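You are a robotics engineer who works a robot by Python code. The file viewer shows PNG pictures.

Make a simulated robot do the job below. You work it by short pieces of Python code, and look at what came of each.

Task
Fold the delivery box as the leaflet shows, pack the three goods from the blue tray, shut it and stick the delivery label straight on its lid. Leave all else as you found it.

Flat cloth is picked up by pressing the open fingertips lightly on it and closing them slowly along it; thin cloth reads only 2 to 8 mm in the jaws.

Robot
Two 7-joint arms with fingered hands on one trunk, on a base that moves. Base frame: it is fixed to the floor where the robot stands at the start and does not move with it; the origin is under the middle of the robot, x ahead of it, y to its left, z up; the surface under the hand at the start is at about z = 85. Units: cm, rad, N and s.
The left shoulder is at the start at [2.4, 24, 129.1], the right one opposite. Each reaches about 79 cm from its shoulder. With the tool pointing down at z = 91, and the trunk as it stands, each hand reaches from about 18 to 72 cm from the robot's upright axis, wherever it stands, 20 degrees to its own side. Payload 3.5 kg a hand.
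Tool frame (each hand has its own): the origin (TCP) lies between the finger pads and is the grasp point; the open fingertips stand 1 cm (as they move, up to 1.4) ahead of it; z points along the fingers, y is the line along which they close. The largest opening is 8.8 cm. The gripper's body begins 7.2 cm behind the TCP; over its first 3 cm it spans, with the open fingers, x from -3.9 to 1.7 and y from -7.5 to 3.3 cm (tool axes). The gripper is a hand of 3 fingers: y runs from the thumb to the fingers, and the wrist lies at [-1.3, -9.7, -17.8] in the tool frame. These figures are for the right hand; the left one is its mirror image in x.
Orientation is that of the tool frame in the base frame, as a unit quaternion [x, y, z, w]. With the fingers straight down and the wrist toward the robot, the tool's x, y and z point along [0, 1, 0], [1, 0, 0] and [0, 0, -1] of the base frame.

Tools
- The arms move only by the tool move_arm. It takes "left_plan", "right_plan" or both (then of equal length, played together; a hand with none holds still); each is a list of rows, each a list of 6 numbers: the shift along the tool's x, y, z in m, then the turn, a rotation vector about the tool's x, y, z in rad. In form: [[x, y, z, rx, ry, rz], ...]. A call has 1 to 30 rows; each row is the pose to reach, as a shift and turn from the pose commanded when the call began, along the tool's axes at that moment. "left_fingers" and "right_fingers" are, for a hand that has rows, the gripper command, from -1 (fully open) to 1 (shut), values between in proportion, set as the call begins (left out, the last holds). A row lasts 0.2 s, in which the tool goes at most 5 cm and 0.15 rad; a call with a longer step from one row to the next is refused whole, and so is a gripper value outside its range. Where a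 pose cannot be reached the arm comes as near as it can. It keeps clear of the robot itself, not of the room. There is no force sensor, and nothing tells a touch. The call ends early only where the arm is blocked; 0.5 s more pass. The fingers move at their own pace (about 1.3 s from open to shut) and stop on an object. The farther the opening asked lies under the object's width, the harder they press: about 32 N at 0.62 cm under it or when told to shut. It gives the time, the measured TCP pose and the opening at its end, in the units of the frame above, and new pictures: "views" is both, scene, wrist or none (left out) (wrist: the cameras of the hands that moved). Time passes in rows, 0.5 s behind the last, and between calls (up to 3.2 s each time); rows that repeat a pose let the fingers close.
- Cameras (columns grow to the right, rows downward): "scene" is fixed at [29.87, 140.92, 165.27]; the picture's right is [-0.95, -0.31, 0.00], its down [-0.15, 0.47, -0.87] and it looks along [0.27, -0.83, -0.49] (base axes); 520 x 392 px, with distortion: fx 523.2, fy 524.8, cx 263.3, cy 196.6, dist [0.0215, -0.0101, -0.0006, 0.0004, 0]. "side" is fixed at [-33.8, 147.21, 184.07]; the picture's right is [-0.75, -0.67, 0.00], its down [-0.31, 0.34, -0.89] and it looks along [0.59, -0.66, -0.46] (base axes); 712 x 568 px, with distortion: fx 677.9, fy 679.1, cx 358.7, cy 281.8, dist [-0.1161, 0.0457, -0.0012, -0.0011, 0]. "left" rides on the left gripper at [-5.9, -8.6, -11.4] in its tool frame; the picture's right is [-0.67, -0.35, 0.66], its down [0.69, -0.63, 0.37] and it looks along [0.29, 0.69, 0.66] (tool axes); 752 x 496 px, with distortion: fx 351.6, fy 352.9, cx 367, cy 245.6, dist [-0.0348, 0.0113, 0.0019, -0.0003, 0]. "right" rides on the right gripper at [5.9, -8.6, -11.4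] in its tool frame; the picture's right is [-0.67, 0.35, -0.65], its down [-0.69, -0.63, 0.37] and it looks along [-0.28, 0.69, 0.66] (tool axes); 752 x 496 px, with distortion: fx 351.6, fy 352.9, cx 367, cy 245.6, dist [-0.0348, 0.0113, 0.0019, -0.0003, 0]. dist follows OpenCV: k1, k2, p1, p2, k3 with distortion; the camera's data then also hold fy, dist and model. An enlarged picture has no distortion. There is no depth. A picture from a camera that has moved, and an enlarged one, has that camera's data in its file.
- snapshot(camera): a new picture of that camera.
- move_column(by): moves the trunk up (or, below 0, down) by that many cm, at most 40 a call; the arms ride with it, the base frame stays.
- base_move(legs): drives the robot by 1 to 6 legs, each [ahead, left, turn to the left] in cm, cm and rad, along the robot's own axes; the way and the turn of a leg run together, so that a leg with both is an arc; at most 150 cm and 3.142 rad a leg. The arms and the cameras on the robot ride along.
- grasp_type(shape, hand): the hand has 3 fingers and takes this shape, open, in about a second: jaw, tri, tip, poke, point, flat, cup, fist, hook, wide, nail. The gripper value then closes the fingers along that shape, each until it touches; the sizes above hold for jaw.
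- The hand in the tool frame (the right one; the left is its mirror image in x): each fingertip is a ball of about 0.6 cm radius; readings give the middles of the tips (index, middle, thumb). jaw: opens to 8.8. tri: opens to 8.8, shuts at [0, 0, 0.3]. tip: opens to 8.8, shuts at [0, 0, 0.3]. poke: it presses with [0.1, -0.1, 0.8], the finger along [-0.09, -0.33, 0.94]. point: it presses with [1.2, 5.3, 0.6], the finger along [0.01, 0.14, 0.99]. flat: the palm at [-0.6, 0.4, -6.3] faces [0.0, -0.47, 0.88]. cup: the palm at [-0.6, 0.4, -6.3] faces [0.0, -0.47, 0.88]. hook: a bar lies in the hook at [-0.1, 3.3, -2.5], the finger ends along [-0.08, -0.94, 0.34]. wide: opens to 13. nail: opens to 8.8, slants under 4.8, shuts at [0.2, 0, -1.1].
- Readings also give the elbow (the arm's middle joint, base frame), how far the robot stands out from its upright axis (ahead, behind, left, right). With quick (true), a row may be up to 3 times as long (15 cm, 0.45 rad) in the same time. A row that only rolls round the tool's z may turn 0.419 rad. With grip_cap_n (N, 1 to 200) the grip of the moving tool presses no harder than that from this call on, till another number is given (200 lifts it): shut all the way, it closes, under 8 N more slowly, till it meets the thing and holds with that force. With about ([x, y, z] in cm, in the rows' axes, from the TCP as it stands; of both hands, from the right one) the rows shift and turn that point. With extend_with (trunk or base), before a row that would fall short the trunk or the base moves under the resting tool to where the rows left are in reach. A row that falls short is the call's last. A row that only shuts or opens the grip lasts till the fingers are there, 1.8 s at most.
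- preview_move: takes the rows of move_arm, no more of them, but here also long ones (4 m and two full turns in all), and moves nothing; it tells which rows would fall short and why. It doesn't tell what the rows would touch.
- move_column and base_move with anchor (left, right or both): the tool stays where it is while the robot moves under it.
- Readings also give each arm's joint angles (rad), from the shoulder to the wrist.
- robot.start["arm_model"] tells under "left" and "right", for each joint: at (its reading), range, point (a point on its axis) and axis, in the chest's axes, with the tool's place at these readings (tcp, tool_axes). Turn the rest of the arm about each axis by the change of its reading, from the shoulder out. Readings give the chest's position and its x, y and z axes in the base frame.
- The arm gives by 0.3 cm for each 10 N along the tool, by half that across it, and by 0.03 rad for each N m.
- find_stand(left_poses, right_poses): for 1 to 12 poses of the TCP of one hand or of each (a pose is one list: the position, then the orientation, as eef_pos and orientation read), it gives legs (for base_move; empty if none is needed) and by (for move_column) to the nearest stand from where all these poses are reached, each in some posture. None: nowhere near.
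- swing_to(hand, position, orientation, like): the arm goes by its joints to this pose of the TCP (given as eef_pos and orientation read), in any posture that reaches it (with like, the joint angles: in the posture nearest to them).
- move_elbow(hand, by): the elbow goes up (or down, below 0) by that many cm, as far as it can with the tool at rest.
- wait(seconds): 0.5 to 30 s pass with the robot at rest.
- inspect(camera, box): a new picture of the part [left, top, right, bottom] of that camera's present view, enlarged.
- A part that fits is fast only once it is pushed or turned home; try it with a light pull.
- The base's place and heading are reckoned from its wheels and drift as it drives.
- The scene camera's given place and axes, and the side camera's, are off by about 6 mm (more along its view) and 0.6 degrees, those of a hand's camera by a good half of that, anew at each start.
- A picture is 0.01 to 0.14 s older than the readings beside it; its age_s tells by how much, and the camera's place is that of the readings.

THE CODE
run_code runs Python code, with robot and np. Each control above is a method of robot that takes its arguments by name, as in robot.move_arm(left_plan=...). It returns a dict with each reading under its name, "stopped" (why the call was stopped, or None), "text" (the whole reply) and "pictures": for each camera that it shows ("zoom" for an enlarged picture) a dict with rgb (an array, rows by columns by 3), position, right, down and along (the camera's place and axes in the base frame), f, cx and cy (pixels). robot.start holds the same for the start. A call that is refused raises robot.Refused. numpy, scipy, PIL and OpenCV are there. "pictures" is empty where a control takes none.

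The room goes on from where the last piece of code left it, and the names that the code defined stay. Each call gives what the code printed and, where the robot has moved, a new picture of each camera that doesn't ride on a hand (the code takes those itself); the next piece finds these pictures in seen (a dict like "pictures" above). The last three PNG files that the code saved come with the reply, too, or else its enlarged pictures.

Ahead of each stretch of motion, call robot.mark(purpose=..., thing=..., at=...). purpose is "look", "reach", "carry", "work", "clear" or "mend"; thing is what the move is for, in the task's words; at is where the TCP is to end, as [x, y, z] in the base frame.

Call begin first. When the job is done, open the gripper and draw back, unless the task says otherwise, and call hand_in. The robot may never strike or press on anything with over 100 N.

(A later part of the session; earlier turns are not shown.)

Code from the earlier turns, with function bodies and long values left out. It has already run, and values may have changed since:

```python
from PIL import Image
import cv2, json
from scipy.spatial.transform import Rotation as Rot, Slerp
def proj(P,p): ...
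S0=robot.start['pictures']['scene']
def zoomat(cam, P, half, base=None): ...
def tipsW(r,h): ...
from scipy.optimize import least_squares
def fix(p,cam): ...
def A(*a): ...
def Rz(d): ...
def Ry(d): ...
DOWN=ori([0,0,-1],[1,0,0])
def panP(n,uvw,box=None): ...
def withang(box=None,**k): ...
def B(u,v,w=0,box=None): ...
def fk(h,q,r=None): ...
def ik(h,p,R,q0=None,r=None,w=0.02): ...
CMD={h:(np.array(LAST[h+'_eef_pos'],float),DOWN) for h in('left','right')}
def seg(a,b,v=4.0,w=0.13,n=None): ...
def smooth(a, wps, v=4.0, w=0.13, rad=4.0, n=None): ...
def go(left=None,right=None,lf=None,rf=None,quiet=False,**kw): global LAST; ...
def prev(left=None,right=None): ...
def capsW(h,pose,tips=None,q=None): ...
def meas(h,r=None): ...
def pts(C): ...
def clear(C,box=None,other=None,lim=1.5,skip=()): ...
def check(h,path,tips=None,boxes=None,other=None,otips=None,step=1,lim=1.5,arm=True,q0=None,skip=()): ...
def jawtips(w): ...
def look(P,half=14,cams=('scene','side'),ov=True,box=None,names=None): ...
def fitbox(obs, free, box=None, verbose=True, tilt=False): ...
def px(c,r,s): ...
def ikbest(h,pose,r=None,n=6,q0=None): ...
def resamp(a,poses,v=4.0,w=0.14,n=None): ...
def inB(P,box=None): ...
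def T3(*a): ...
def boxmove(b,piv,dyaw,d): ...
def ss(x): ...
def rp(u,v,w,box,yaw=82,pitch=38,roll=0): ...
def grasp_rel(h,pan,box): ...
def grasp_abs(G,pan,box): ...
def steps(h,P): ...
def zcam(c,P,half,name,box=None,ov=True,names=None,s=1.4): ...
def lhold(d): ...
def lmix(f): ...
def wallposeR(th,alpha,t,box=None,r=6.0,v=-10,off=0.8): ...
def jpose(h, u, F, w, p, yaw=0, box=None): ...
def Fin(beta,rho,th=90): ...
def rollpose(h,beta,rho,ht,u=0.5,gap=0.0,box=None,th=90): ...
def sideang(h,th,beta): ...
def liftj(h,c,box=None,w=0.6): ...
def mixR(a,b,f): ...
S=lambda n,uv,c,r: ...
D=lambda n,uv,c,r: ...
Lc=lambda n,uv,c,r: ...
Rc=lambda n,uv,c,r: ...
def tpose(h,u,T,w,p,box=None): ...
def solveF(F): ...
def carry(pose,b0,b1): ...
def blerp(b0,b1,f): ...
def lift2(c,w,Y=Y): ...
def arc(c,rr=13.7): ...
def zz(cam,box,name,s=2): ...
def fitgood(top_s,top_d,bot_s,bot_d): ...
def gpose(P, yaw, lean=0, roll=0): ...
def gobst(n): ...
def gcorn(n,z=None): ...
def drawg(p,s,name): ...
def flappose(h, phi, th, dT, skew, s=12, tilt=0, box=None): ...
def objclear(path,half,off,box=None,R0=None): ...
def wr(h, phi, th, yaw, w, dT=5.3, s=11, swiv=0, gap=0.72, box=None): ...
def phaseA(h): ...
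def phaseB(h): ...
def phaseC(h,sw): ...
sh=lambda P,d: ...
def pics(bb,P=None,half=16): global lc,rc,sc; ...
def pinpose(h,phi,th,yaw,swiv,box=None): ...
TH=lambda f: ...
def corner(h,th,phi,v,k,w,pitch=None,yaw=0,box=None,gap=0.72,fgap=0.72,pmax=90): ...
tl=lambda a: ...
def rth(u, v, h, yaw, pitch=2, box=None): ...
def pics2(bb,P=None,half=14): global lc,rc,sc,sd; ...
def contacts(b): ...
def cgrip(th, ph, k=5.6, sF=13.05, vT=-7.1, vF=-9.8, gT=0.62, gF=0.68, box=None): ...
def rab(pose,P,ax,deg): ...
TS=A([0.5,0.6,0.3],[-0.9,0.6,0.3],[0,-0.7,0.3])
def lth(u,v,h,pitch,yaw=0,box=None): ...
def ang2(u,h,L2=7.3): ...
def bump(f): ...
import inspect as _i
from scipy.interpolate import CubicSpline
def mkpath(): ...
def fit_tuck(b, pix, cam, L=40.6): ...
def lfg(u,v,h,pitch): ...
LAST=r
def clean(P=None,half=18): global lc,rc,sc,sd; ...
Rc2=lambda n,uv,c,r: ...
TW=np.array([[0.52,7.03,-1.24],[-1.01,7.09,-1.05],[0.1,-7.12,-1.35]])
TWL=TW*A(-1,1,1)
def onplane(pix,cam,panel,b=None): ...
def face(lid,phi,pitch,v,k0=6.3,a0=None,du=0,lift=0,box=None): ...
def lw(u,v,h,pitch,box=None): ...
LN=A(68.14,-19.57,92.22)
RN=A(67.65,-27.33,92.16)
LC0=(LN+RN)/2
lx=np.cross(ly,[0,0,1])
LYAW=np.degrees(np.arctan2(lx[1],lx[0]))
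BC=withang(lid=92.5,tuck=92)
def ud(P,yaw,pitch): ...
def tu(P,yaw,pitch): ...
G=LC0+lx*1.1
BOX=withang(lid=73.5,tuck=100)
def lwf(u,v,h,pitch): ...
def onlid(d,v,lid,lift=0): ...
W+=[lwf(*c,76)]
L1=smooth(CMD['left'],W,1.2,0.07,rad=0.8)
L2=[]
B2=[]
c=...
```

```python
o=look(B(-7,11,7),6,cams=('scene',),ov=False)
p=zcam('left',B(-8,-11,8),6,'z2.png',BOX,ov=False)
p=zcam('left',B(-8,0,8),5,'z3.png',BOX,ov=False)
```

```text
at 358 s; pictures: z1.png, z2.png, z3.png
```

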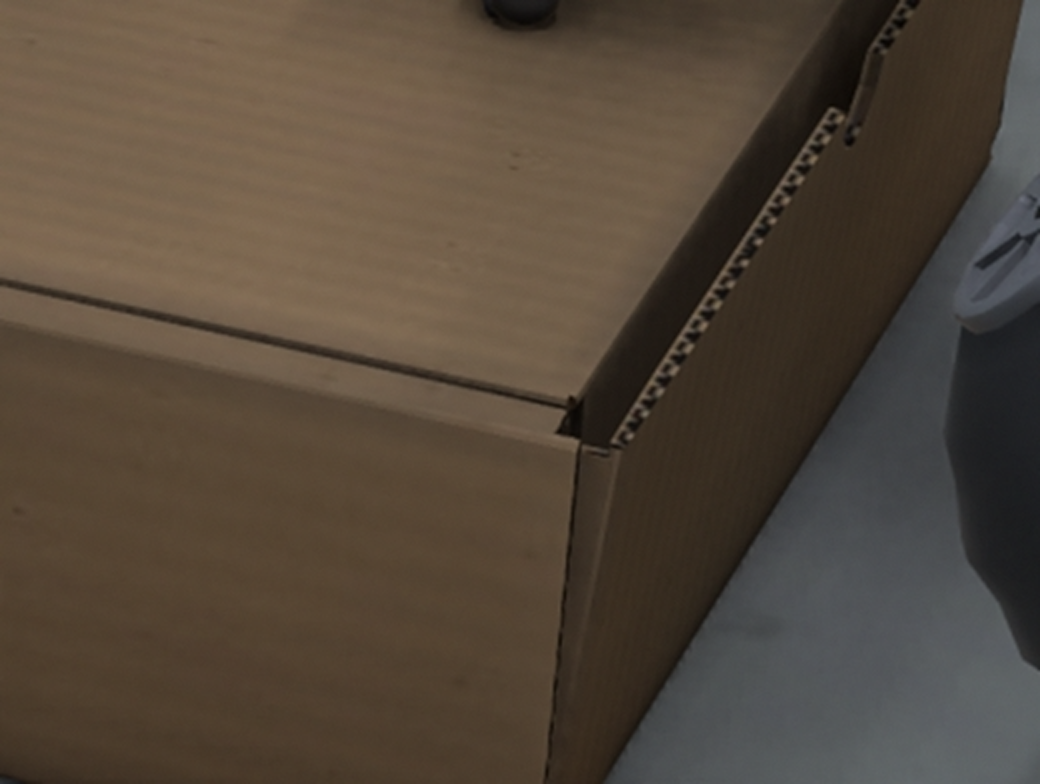

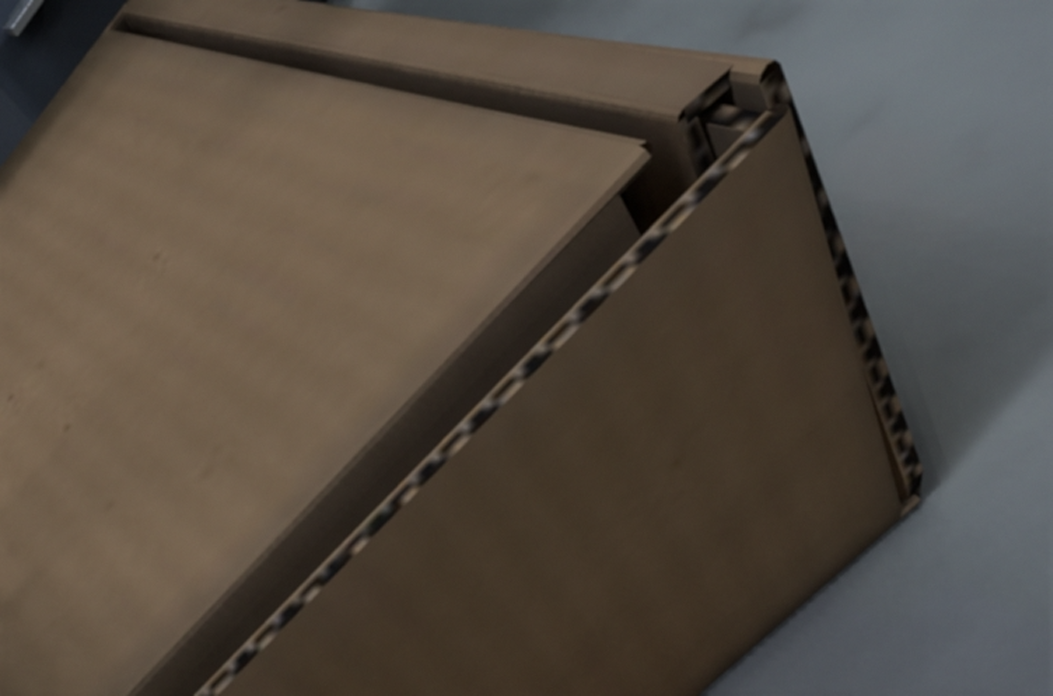

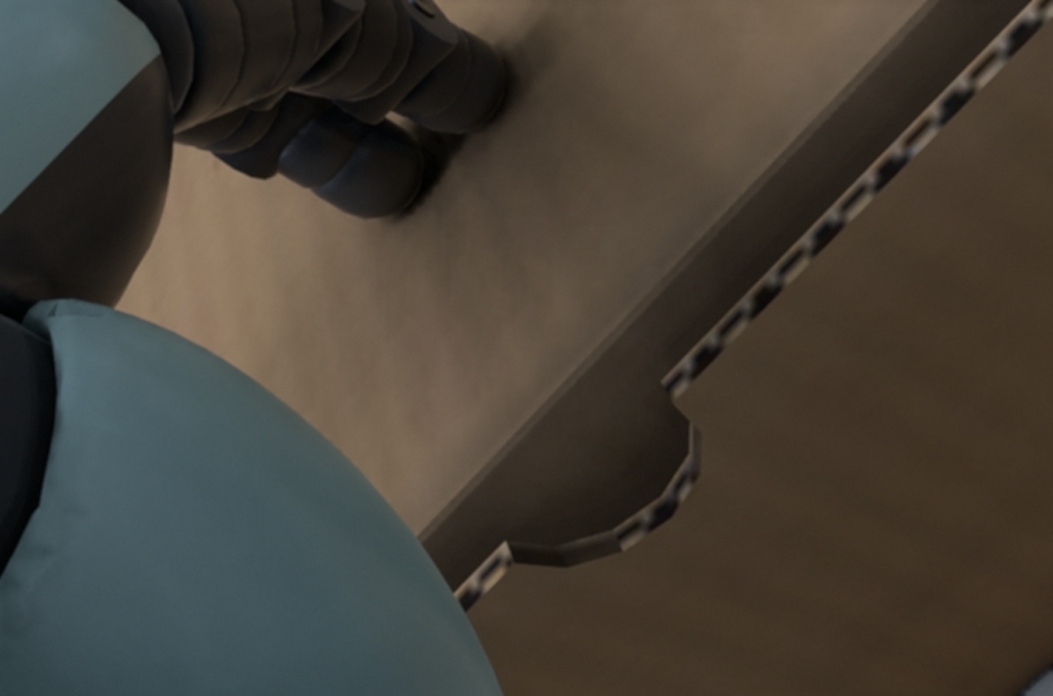

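```python
BOX=withang(lid=92.5,tuck=88); BOX['p']=A(55.2,-4.3,85.05)
GY=8
gr=ud(G,LYAW+GY,0); pg=(gr[0]-4.0*gr[1].apply([0,0,1]),gr[1])
q0=np.array(LAST['right_joint angles']); q1,e=ik('right',*pg,[1.57,0.4,-2.55,1.25,0.16,-0.66,-0.2]); print(q1,e)
N=18
ORS=[fk('right',q0+(q1-q0)*t)[1] for t in np.linspace(0,1,N+1)]
# remove the small model offsets at both ends
d0=(CMD['right'][1]*ORS[0].inv()).as_rotvec(); d1=(pg[1]*ORS[-1].inv()).as_rotvec()
ORS=[Rot.from_rotvec(d0*(1-t)+d1*t)*R for R,t in zip(ORS,np.linspace(0,1,N+1))]
for t in np.linspace(0,1,7): p,R,_,_=fk('right',q0+(q1-q0)*t); print(p.round(1),R.apply([0,0,1]).round(2),R.apply([0,1,0]).round(2))
c0=CMD['right'][0]
cs=CubicSpline([0,4,8,12,15,18],np.array([c0+A(2.2,-.2,2.5),A(66,-11.5,99),A(65,-16.5,101.5),A(64,-21.5,100.5),A(64,-23.5,98.3),pg[0]+A(-.3,-.2,3.5)]))
RP=[(c0+A(1.6,-.2,.6),CMD['right'][1])]+[(cs(i),ORS[i]) for i in range(N+1)]+[(pg[0]+A(-.1,-.1,1.3),pg[1]),pg]
RP=RP[:1]+resamp(RP[0],RP[1:],2.5,0.13)
print(len(RP),steps('right',RP))
check('right',RP,jawtips(3.5),BOX,lim=2.5)
r=prev(None,RP)
```

```text
[ 1.56  0.55 -2.52  1.44 -0.1  -0.75 -0.14] 1.6071830324537522e-05
[63.6 -8.9 91.5] [ 0.13 -0.03 -0.99] [0.45 0.89 0.04]
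[ 64.5 -12.6  89.8] [ 0.37 -0.21 -0.9 ] [ 0.26  0.96 -0.11]
[ 65.3 -16.1  89.1] [ 0.6  -0.32 -0.74] [ 0.09  0.94 -0.33]
[ 65.8 -19.   89.2] [ 0.78 -0.34 -0.53] [-0.03  0.82 -0.57]
[ 66.  -21.3  89.9] [ 0.91 -0.26 -0.31] [-0.09  0.61 -0.79]
[ 65.8 -22.9  91. ] [ 0.99 -0.12 -0.12] [-0.08  0.32 -0.94]
[ 65.  -23.8  92.2] [ 1.    0.08 -0.  ] [-0. -0. -1.]
22 (np.float64(2.4448257609598025), np.float64(0.12714948327344341))
0 [65.5 -9.  91.9] back:-0.1(thumb2) lid:-0.1(thumb2)
1 [66.1 -9.  94.1] back:1.1(thumb2) lid:1.1(thumb2)
2 [66.2 -9.3 95.5] back:2.3(thumb2) lid:2.3(thumb2)
3 [66.2 -9.9 96.8] 
4 [ 66.1 -10.6  98. ] 
5 [ 66.  -11.6  99. ] 
6 [ 65.8 -12.6  99.9] 
7 [ 65.6 -13.8 100.7] 
8 [ 65.3 -15.1 101.2] 
9 [ 65.  -16.4 101.5] 
10 [ 64.7 -17.7 101.5] 
11 [ 64.5 -19.  101.4] 
12 [ 64.2 -20.1 101.1] 
13 [ 64.  -21.2 100.6] 
14 [ 63.9 -22.1 100.1] 
15 [ 63.9 -22.8  99.4] 
16 [ 64.  -23.3  98.6] outR:2.4(middle1) topR:2.4(middle1)
17 [ 64.1 -23.7  97.8] outR:2.2(middle1) topR:2.2(middle1)
18 [ 64.3 -23.9  97. ] 
19 [ 64.5 -24.   96.2] 
20 [ 64.8 -24.   94.6] label:1.9(index3)
21 [ 65.  -23.8  92.2] table:2.4(middle1)
q [ 1.57  0.54 -2.53  1.44 -0.1  -0.75 -0.11]
every row is in reach
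right fingertips at the last pose, as now bent (base frame): [[65.4, -24.6, 90.1], [64.7, -23.3, 93.1], [63.9, -24.2, 89.8]]
at 358 s; pictures: scene, side
```

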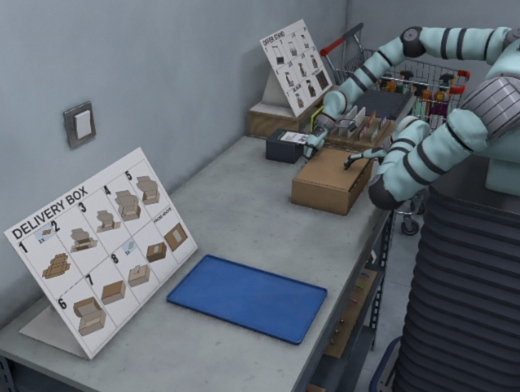

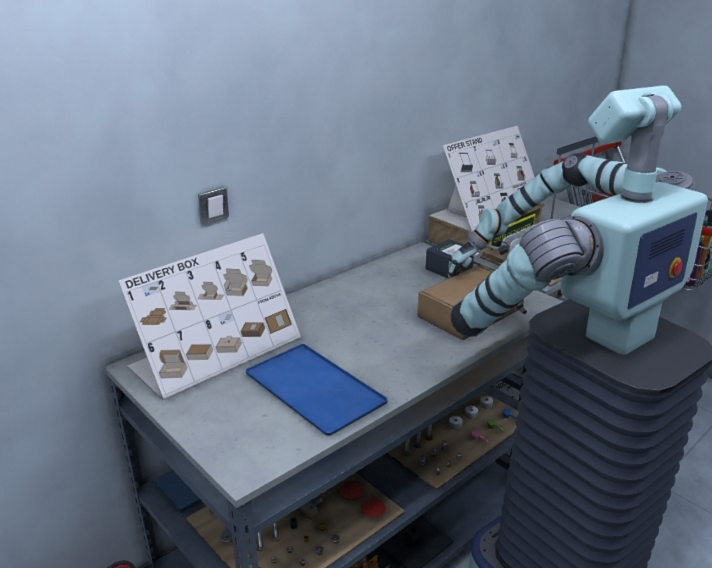

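```python
RP[0]=(c0+A(2.3,-.2,.6),CMD['right'][1]); RP[1]=(RP[1][0]+A(.4,0,0),RP[1][1]); RP[2]=(RP[2][0]+A(.3,0,0),RP[2][1])
def lpress(u,v,h,yaw=-70,pitch=98,roll=0,box=None):
    b=box or BOX; R=b['R']*Ry(roll)*Rz(yaw)*Ry(pitch-90)*DOWN; return B(u,v,h,b)-R.apply(TWL[:2].mean(0)),R
sb=lpress(4.5,6,14)
l0=(CMD['left'][0]+A(0,0,1.0),CMD['left'][1])
LP=[l0]+smooth(l0,[(l0[0]+A(.5,.5,4),l0[1]),sb],2.5,0.1,rad=2,n=19)
print(len(LP),steps('left',LP),steps('right',RP))
check('left',LP,TW,BOX,RP,jawtips(3.5),lim=2,step=2)
r=prev(LP,RP)
pl=ud(B(-4,-1,11.4),-6.4+GY,20)
check('left',[sb,lpress(4.5,-1,9.2)],TW,BOX,[pl],TS,lim=2,q0=[0.67,0.21,-1.2,1.88,0.74,-2.24,1])
```

```text
20 (np.float64(1.8747780933775222), np.float64(0.07426865015069)) (np.float64(2.4448257609598025), np.float64(0.12714948327344341))
0 [44.3 -3.3 92.9] lid:0.8(middle3)
2 [44.8 -2.8 96.3] 
4 [46.3 -1.6 97.2] 
6 [47.9 -0.3 97.4] 
8 [49.5  1.  97.6] 
10 [51.   2.2 97.8] 
12 [52.7  3.5 98.1] 
14 [54.3  4.8 98.3] 
16 [56.   6.1 98.5] 
18 [57.6  7.4 98.8] 
19 [58.4  8.1 98.9] 
q [ 0.9   0.75 -0.87  1.66  1.64 -1.4   0.18]
every row is in reach
left fingertips at the last pose, as now bent (base frame): [[59.6, 1.0, 99.1], [61.0, 1.2, 99.0], [56.8, 14.6, 101.2]]
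right fingertips at the last pose, as now bent (base frame): [[65.4, -24.6, 90.1], [64.7, -23.3, 93.1], [63.9, -24.2, 89.8]]
0 [58.4  8.1 98.9] 
1 [57.6  1.1 94.1] lid:0.5(middle3)
q [ 0.7   0.26 -0.51  1.47  1.3  -1.71  0.11]
at 358 s; pictures: scene, side
```

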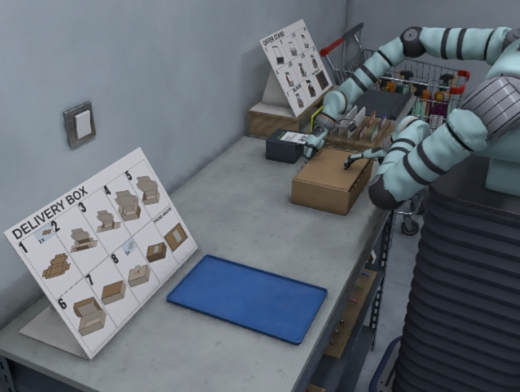

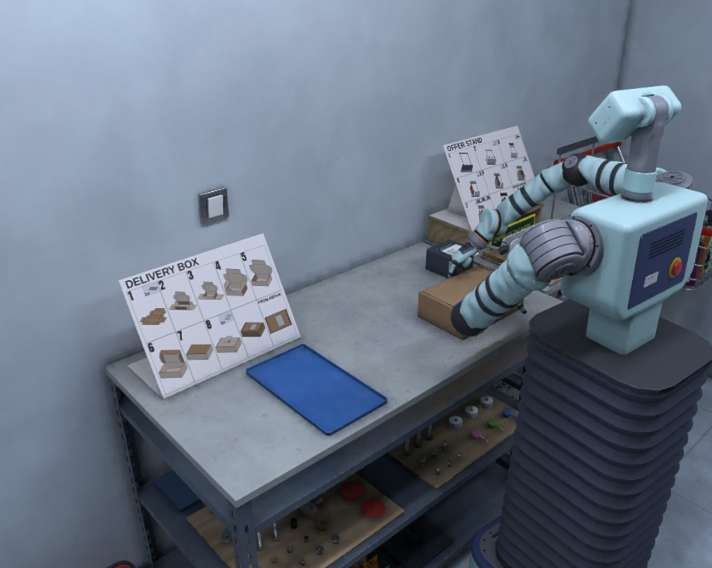

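```python
robot.mark(purpose='reach',thing='delivery label',at=list(pg[0]))
go(LP,RP,rf=0.2)
clean(A(64,-16,92),16)
print(tipsW(LAST,'right'))
```

```text
left [58.46  7.88 99.01] err [ 0.05 -0.18  0.11] rot [ 0.32 -0.08 -0.41] w 13.01 elb [44.4, 40.35, 117.92] q [ 0.96  0.79 -0.96  1.67  1.66 -1.32  0.18] 
   tips [[-0.48, 6.97, -1.24], [0.95, 7.11, -1.1], [-0.13, -7.11, -1.28]]
right [ 65.19 -24.07  92.03] err [ 0.19 -0.24 -0.16] rot [-0.18  0.28  0.02] w 3.52 elb [36.05, -29.82, 127.68] q [ 1.54  0.59 -2.46  1.45 -0.09 -0.73 -0.22] 
   tips [[0.52, 2.42, 0.37], [-0.87, 2.47, 0.3], [0.06, -2.53, 0.25]]
t 363.3 stopped None chest [7.98, 7.41, 128.06] base [9.58, 7.03, -0.204]
[[ 65.59 -24.57  89.61]
 [ 65.41 -23.19  89.56]
 [ 65.46 -24.1   94.56]]
at 363 s; pictures: scene, side, z1.png, z2.png, z3.png
```

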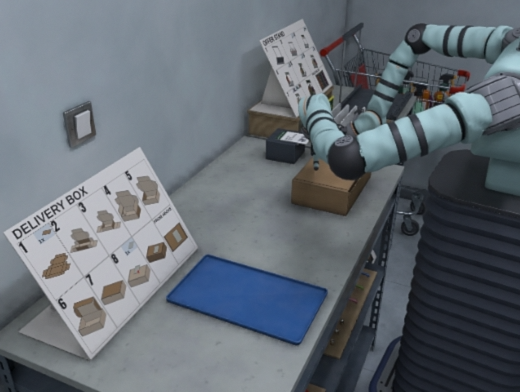

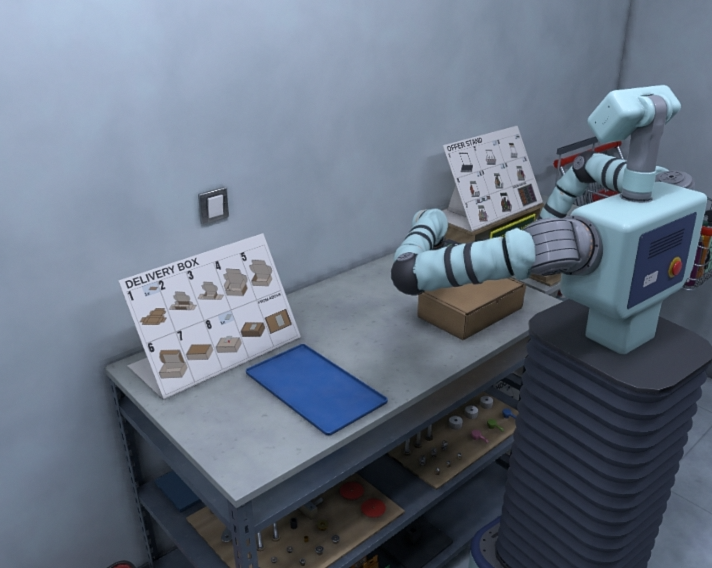

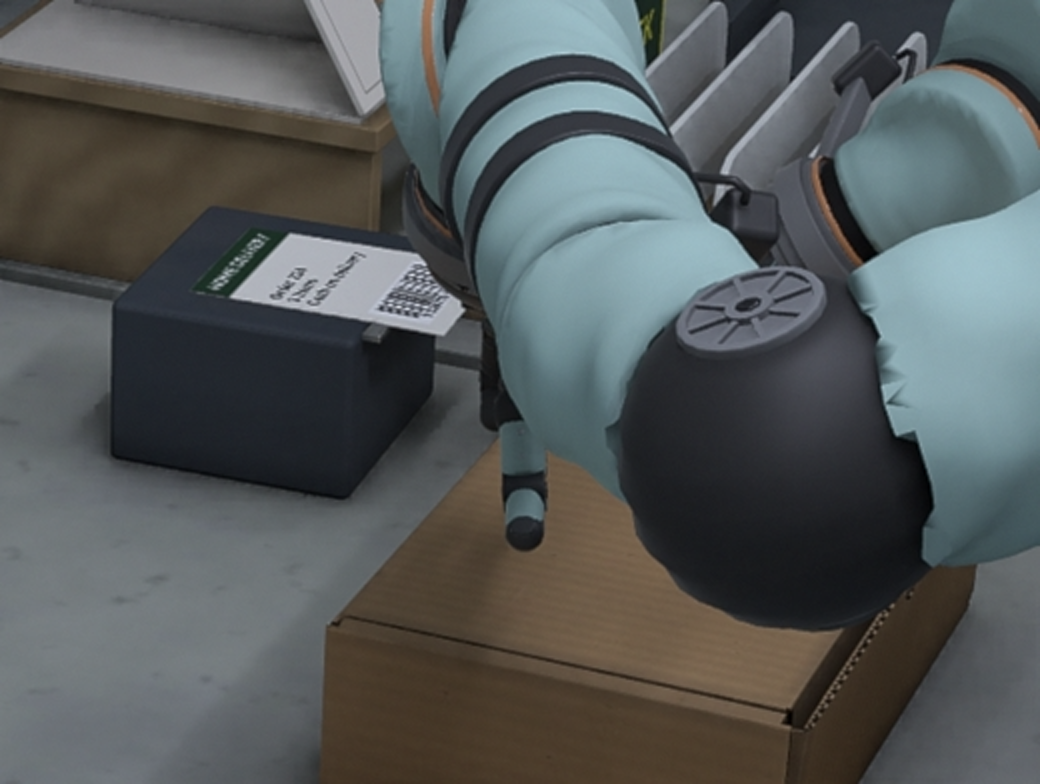

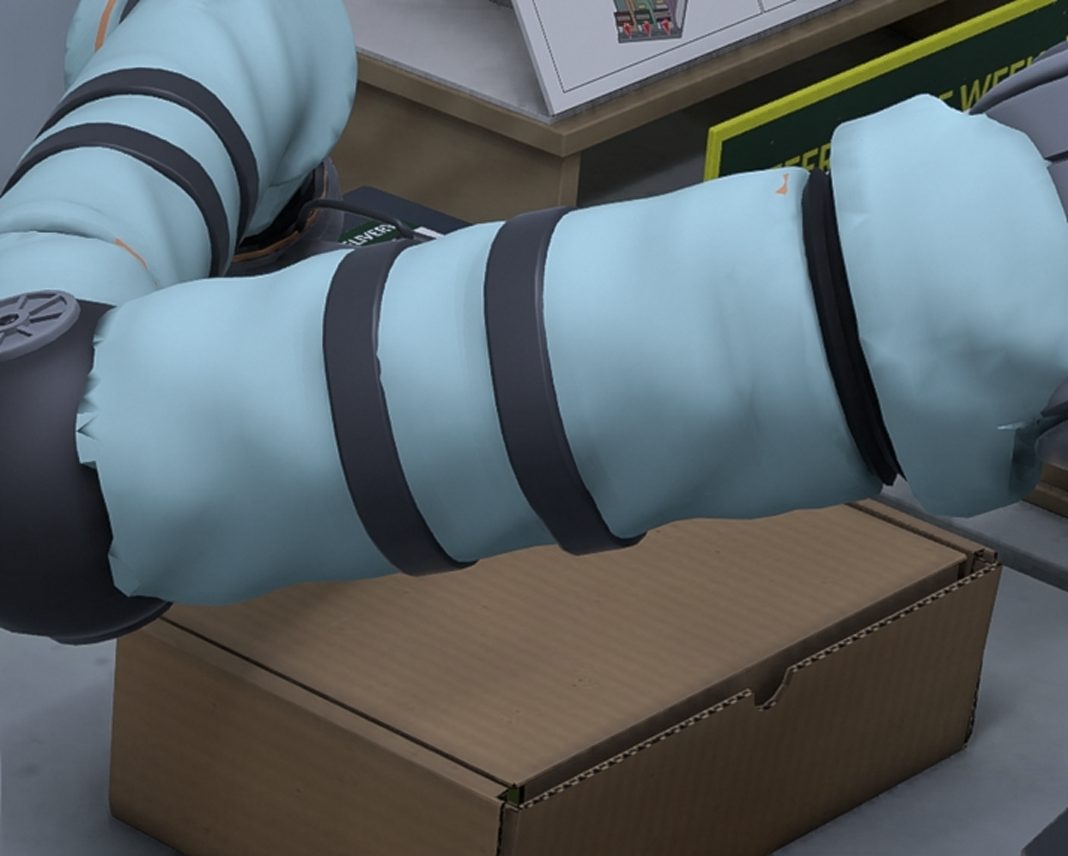

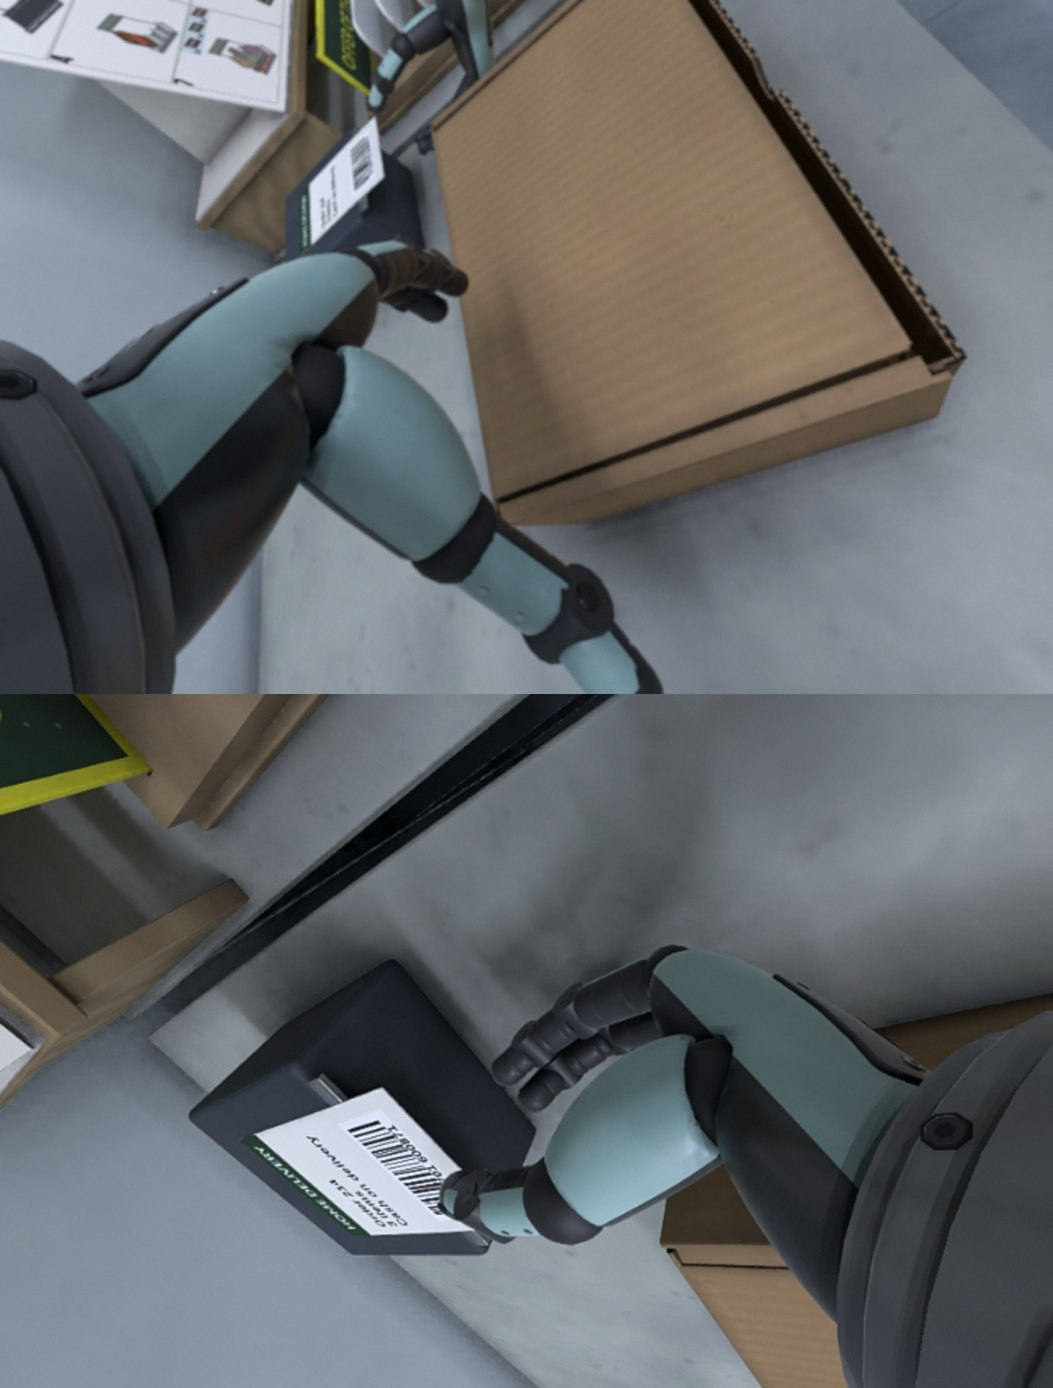

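```python
Pl=A(72.5,-23.5,92.2)
zl=zcam('left',Pl,8,'z1.png',BOX,ov=False); zr=zcam('right',Pl,7,'z2.png',BOX,ov=False)
zs=fix(zoomat('scene',Pl,8,fix(S0,'scene')),'scene'); Image.fromarray(cv2.resize(zs['rgb'],None,fx=2,fy=2,interpolation=cv2.INTER_CUBIC)).save('z3.png')
for nm,p,s in(('l',zl,1.4),('r',zr,1.4),('s',zs,2)): print(nm,(proj(np.array([LN,RN,LN+11*lx,RN+11*lx]),p)*s).round(0))
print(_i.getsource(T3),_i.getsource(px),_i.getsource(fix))
```

```text
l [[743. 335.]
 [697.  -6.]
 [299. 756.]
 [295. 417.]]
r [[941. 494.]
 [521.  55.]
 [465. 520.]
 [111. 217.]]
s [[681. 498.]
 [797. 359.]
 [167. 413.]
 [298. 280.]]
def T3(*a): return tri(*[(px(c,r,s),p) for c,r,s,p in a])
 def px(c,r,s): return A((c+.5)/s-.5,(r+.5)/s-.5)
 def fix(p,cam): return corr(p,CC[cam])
at 363 s; pictures: z1.png, z2.png, z3.png
```

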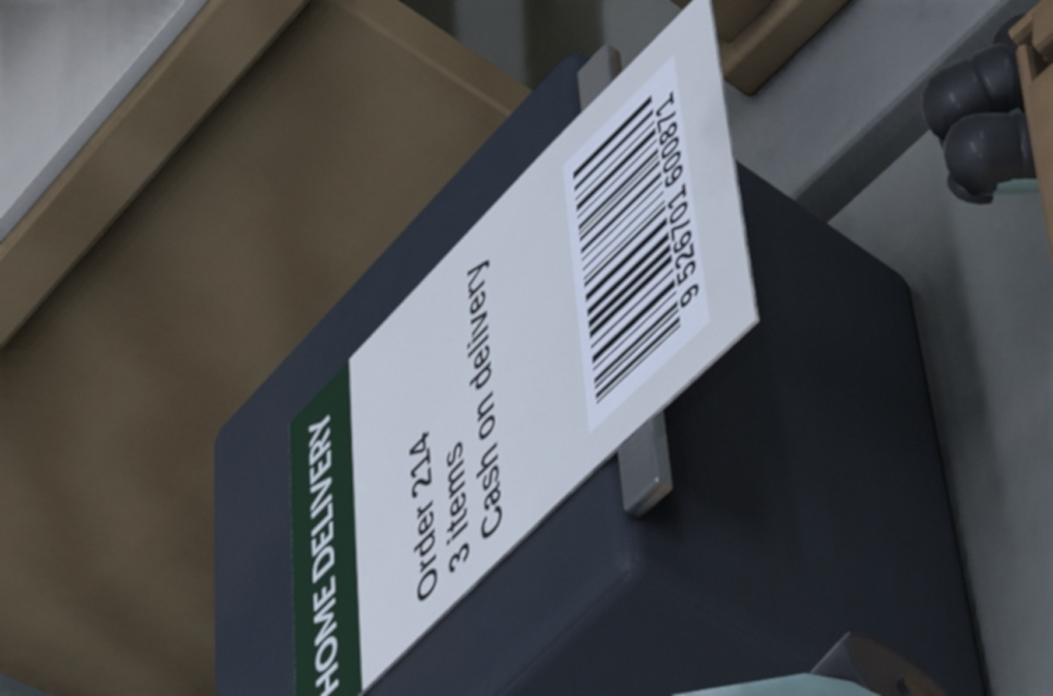

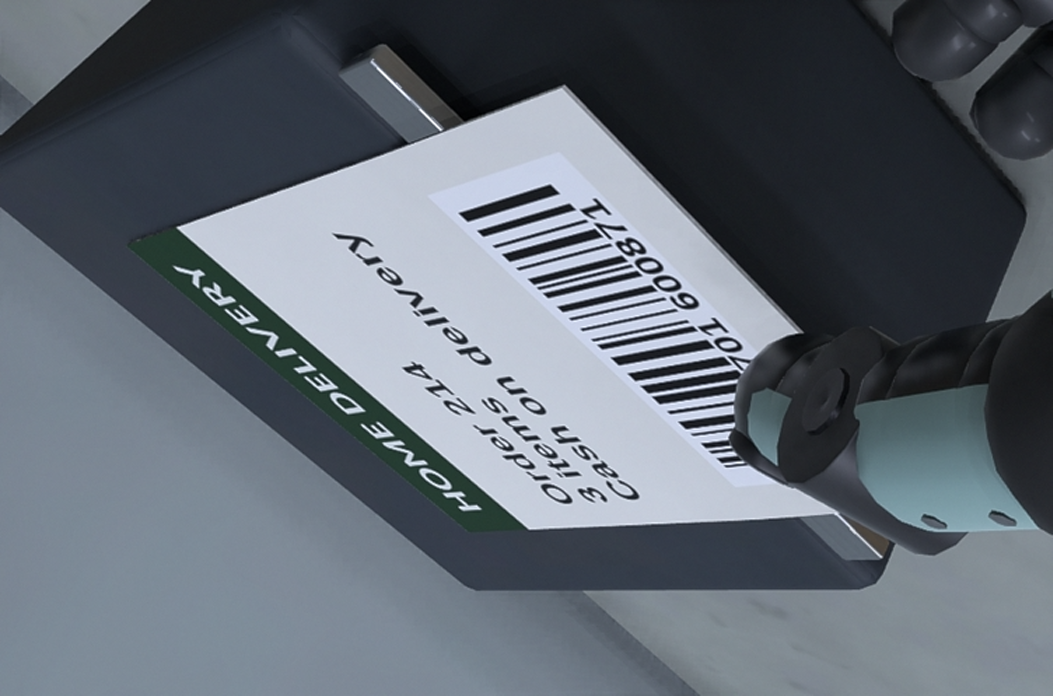

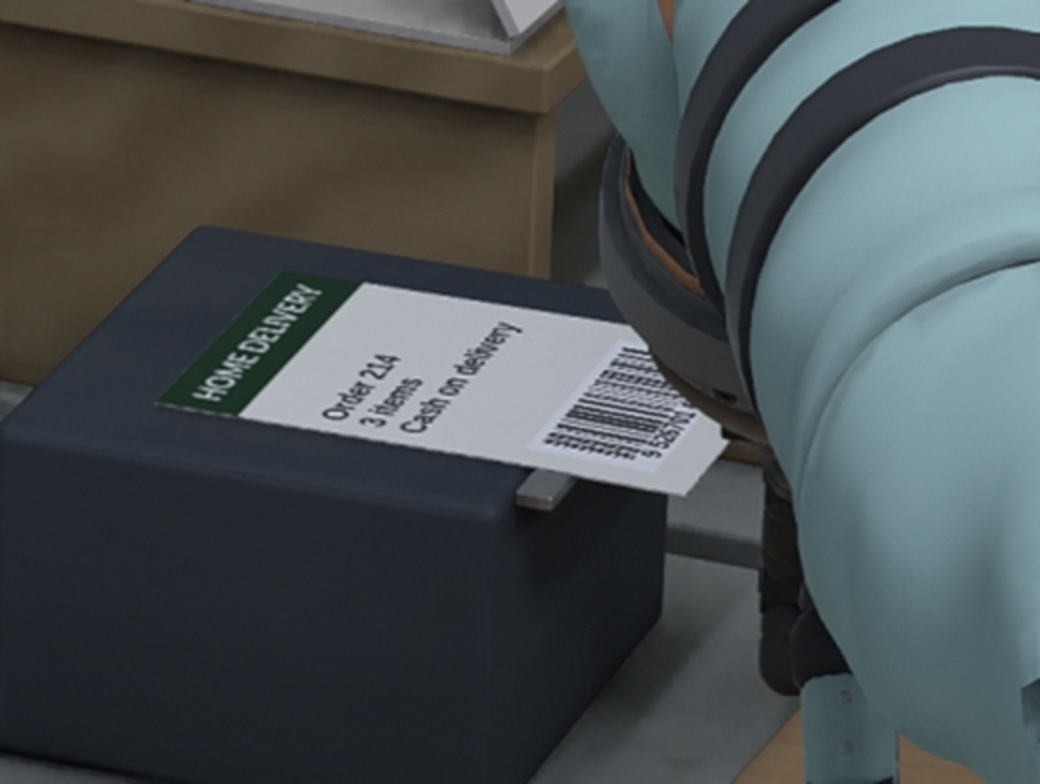

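```python
def fitlabel(obs,p0,R0,size=None,free=(0,1,2,3,4,5),wts=None):
    # obs: ((a,b),pixel,picture); a: 0 near..1 far, b: +0.5 left..-0.5 right; origin: middle of the near edge
    def mk(x):
        d=np.zeros(6); d[list(free)]=x[:len(free)]
        L,W=size or (11+x[-2],7.8+x[-1]); return p0+d[:3],R0*Rot.from_rotvec(np.radians(d[3:])),L,W
    def res(x):
        p,R,L,W=mk(x); r=[]
        for (a,b),q,c in obs:
            P=p+R.apply([a*L,b*W,0]); r+=list((proj(P,c)[0]-q)*((P-c['position'])@c['along'])/c['f'])
        return np.r_[r,1e-3*x]
    s=least_squares(res,np.zeros(len(free)+(0 if size else 2))); p,R,L,W=mk(s.x)
    print('p',p.round(2),'ypr',R.as_euler('ZYX',degrees=True).round(1),'size',round(L,2),round(W,2),'res',s.fun[:2*len(obs)].round(2)); return p,R,L,W
ol=[((0,.5),px(759,322,1.4),zl),((0,-.5),px(710,-4,1.4),zl),((1,-.5),px(290,421,1.4),zl)]
orr=[((0,-.5),px(565,86,1.4),zr),((1,-.5),px(128,243,1.4),zr),((1,.5),px(470,532,1.4),zr)]
os_=[((0,.5),px(685,495,2),zs),((1,.5),px(157,404,2),zs),((1,-.5),px(283,272,2),zs)]
LB=fitlabel(ol+orr+os_,LC0,Rz(LYAW),free=(0,1,2,5))
fitlabel(ol+os_,LC0,Rz(LYAW),free=(0,1,2,5))
fitlabel(orr,LC0,Rz(LYAW),size=LB[2:],free=(0,1,2,5))
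T=tipsW(LAST,'right'); print((proj(T,zr)*1.4).round(0),(proj(T,zl)*1.4).round(0))
print('bar',T3((672,490,1.4,zl),(553,502,2,zs)))
obs=[Lc('outL',(8.65,21.45),501,521),Lc('outL',(-8.65,21.45),950,378),Lc('floor',(-8.55,13.5),939,418),Lc('lid',(16.5,12.45),497,500),Lc('lid',(33.2,12.45),911,347),Lc('lid',(16.5,-12.45),436,130),Lc('front',(-16.4,13.25),963,357),
 S('outL',(8.65,21.45),326,628),S('outL',(-8.65,21.45),790,731),S('front',(-16.4,13.25),806,732),D('floor',(8.55,13.5),110,812),D('floor',(-8.55,-13.5),966,748),D('front',(-16.4,13.25),519,812),D('front',(-16.4,-13.25),1001,565),D('outL',(-8.65,21.45),502,803)]
b1=fitbox(obs,['x','y','yaw','lid','front'])
```

```text
p [ 67.59 -23.07  92.34] ypr [-4.1  0.   0. ] size 11.4 7.52 res [-0.1   0.1  -0.06 -0.07 -0.1   0.15 -0.02  0.06 -0.1   0.   -0.1  -0.01  0.14  0.1   0.06  0.12  0.15  0.14]
p [ 67.84 -23.74  92.01] ypr [-5.  0.  0.] size 11.54 7.31 res [-0.14 -0.03  0.   -0.06 -0.02  0.01  0.03  0.06 -0.05  0.    0.05  0.13]
p [ 67.53 -23.1   92.29] ypr [-3.6  0.   0. ] size 11.4 7.52 res [ 0.    0.01 -0.01  0.01  0.01 -0.01]
[[907.  21.]
 [993.  95.]
 [751. 408.]] [[940. 105.]
 [967. 154.]
 [685. -89.]]
bar (array([ 70.55, -18.88,  91.91]), [0.1666356934104675, 0.16663569341046092])
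p [54.81 -4.26 85.05] ypr [-7.12  0.    0.  ] {'front': np.float64(87.1), 'back': 87.5, 'beL': 92, 'lid': np.float64(88.3), 'beR': np.float64(93.8), 'tuck': 88, 'feL': np.float64(90.6), 'feR': np.float64(94.8), 'outL': 90, 'topL': 90.0, 'inL': 90.0, 'outR': 90, 'topR': 90.0, 'inR': 90.0, 'flL': np.float64(91.4), 'flR': 89} 
res [-0.26  0.18  0.23  0.06 -0.06  0.17 -0.44  0.12 -0.21  0.06 -0.31  0.28  0.06  0.34  0.33 -0.12  0.23 -0.11  0.03 -0.09  0.35  0.05  0.28  0.05 -0.01 -0.12
  0.13  0.    0.16  0.05]
at 363 s; pictures: none, as the robot has not moved
```

```python
BOX=withang(b1,lid=92.0); BOX['p']=A(54.95,-4.27,85.05); BOX['R']=Rz(-6.8)
LYAW=-4.0; NE=A(67.75,-23.3,92.27)
gr=(NE+Rz(LYAW).apply([0.8,0,0])+A(-.05,.15,.08),CMD['right'][1])
P=seg(CMD['right'],gr,1.0)
r=prev(None,P)
robot.mark(purpose='reach',thing='delivery label',at=list(gr[0]))
go(None,P,quiet=True)
zr0=zcam('right',gr[0],6,'z3.png',BOX,ov=False)
print(tipsW(LAST,'right'))
zl=zcam('left',gr[0],6,'z1.png',BOX,ov=False)
```

```text
every row is in reach
right fingertips at the last pose, as now bent (base frame): [[68.9, -23.9, 89.9], [68.7, -22.5, 89.9], [68.7, -23.4, 94.8]]
[[ 68.99 -23.76  89.83]
 [ 68.82 -22.38  89.78]
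 [ 68.87 -23.29  94.78]]
at 365 s; pictures: scene, side, z3.png, z1.png
```

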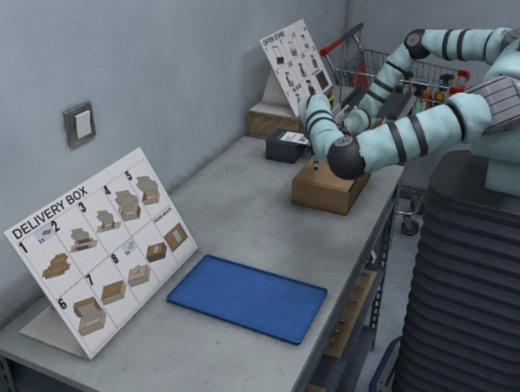

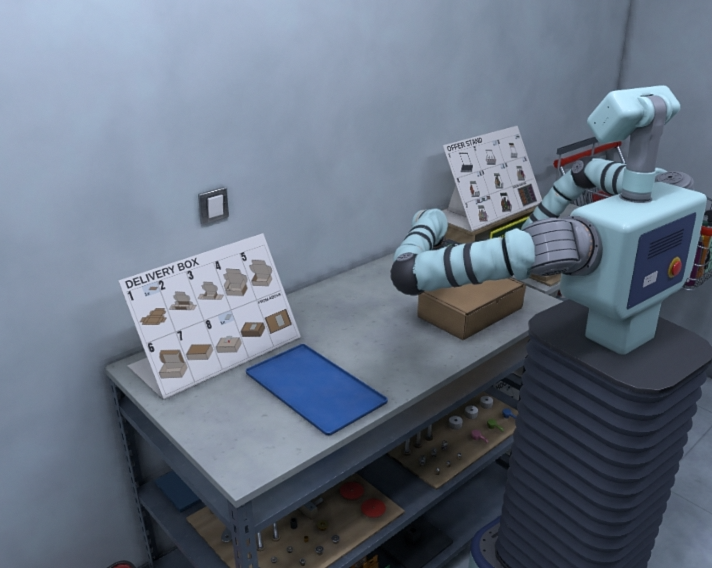

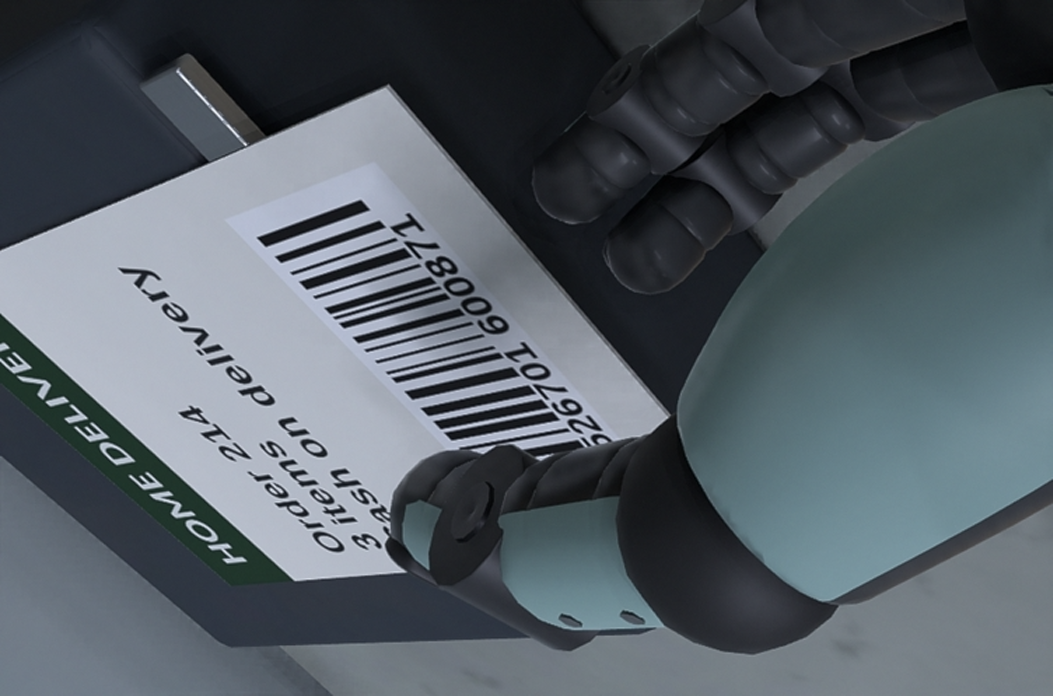

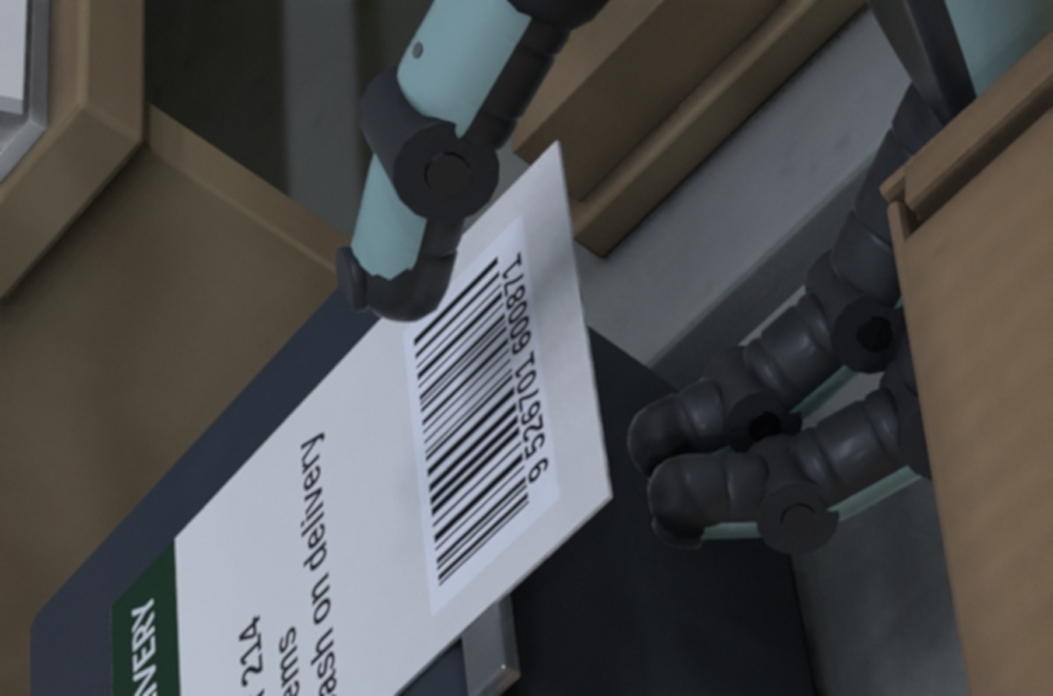

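```python
robot.mark(purpose='reach',thing='delivery label',at=list(gr[0]))
go(None,[CMD['right']],rf=1,grip_cap_n=12)
zr=zcam('right',gr[0]+A(3,0,0),9,'z2.png',BOX,ov=False)
zl=zcam('left',gr[0]+A(3,0,0),11,'z1.png',BOX,ov=False)
```

```text
left [58.46  7.91 99.01] err [ 0.05 -0.15  0.11] rot [ 0.32 -0.08 -0.41] w 13.01 elb [44.4, 40.35, 117.92] q [ 0.97  0.79 -0.96  1.68  1.66 -1.32  0.18] 
   tips [[-0.48, 6.97, -1.24], [0.95, 7.11, -1.1], [-0.13, -7.11, -1.28]]
right [ 68.64 -23.3   92.27] err [ 0.14 -0.09 -0.08] rot [-0.18  0.28  0.02] w 0.0 elb [36.3, -29.79, 126.6] q [ 1.49  0.57 -2.35  1.3  -0.07 -0.59 -0.37] 
   tips [[0.54, 0.19, 0.24], [-1.05, 0.33, 0.31], [0.0, -0.7, 0.26]]
t 366.5 stopped None chest [8.05, 7.48, 128.01] base [9.58, 7.03, -0.204]
at 367 s; pictures: scene, side, z2.png, z1.png
```

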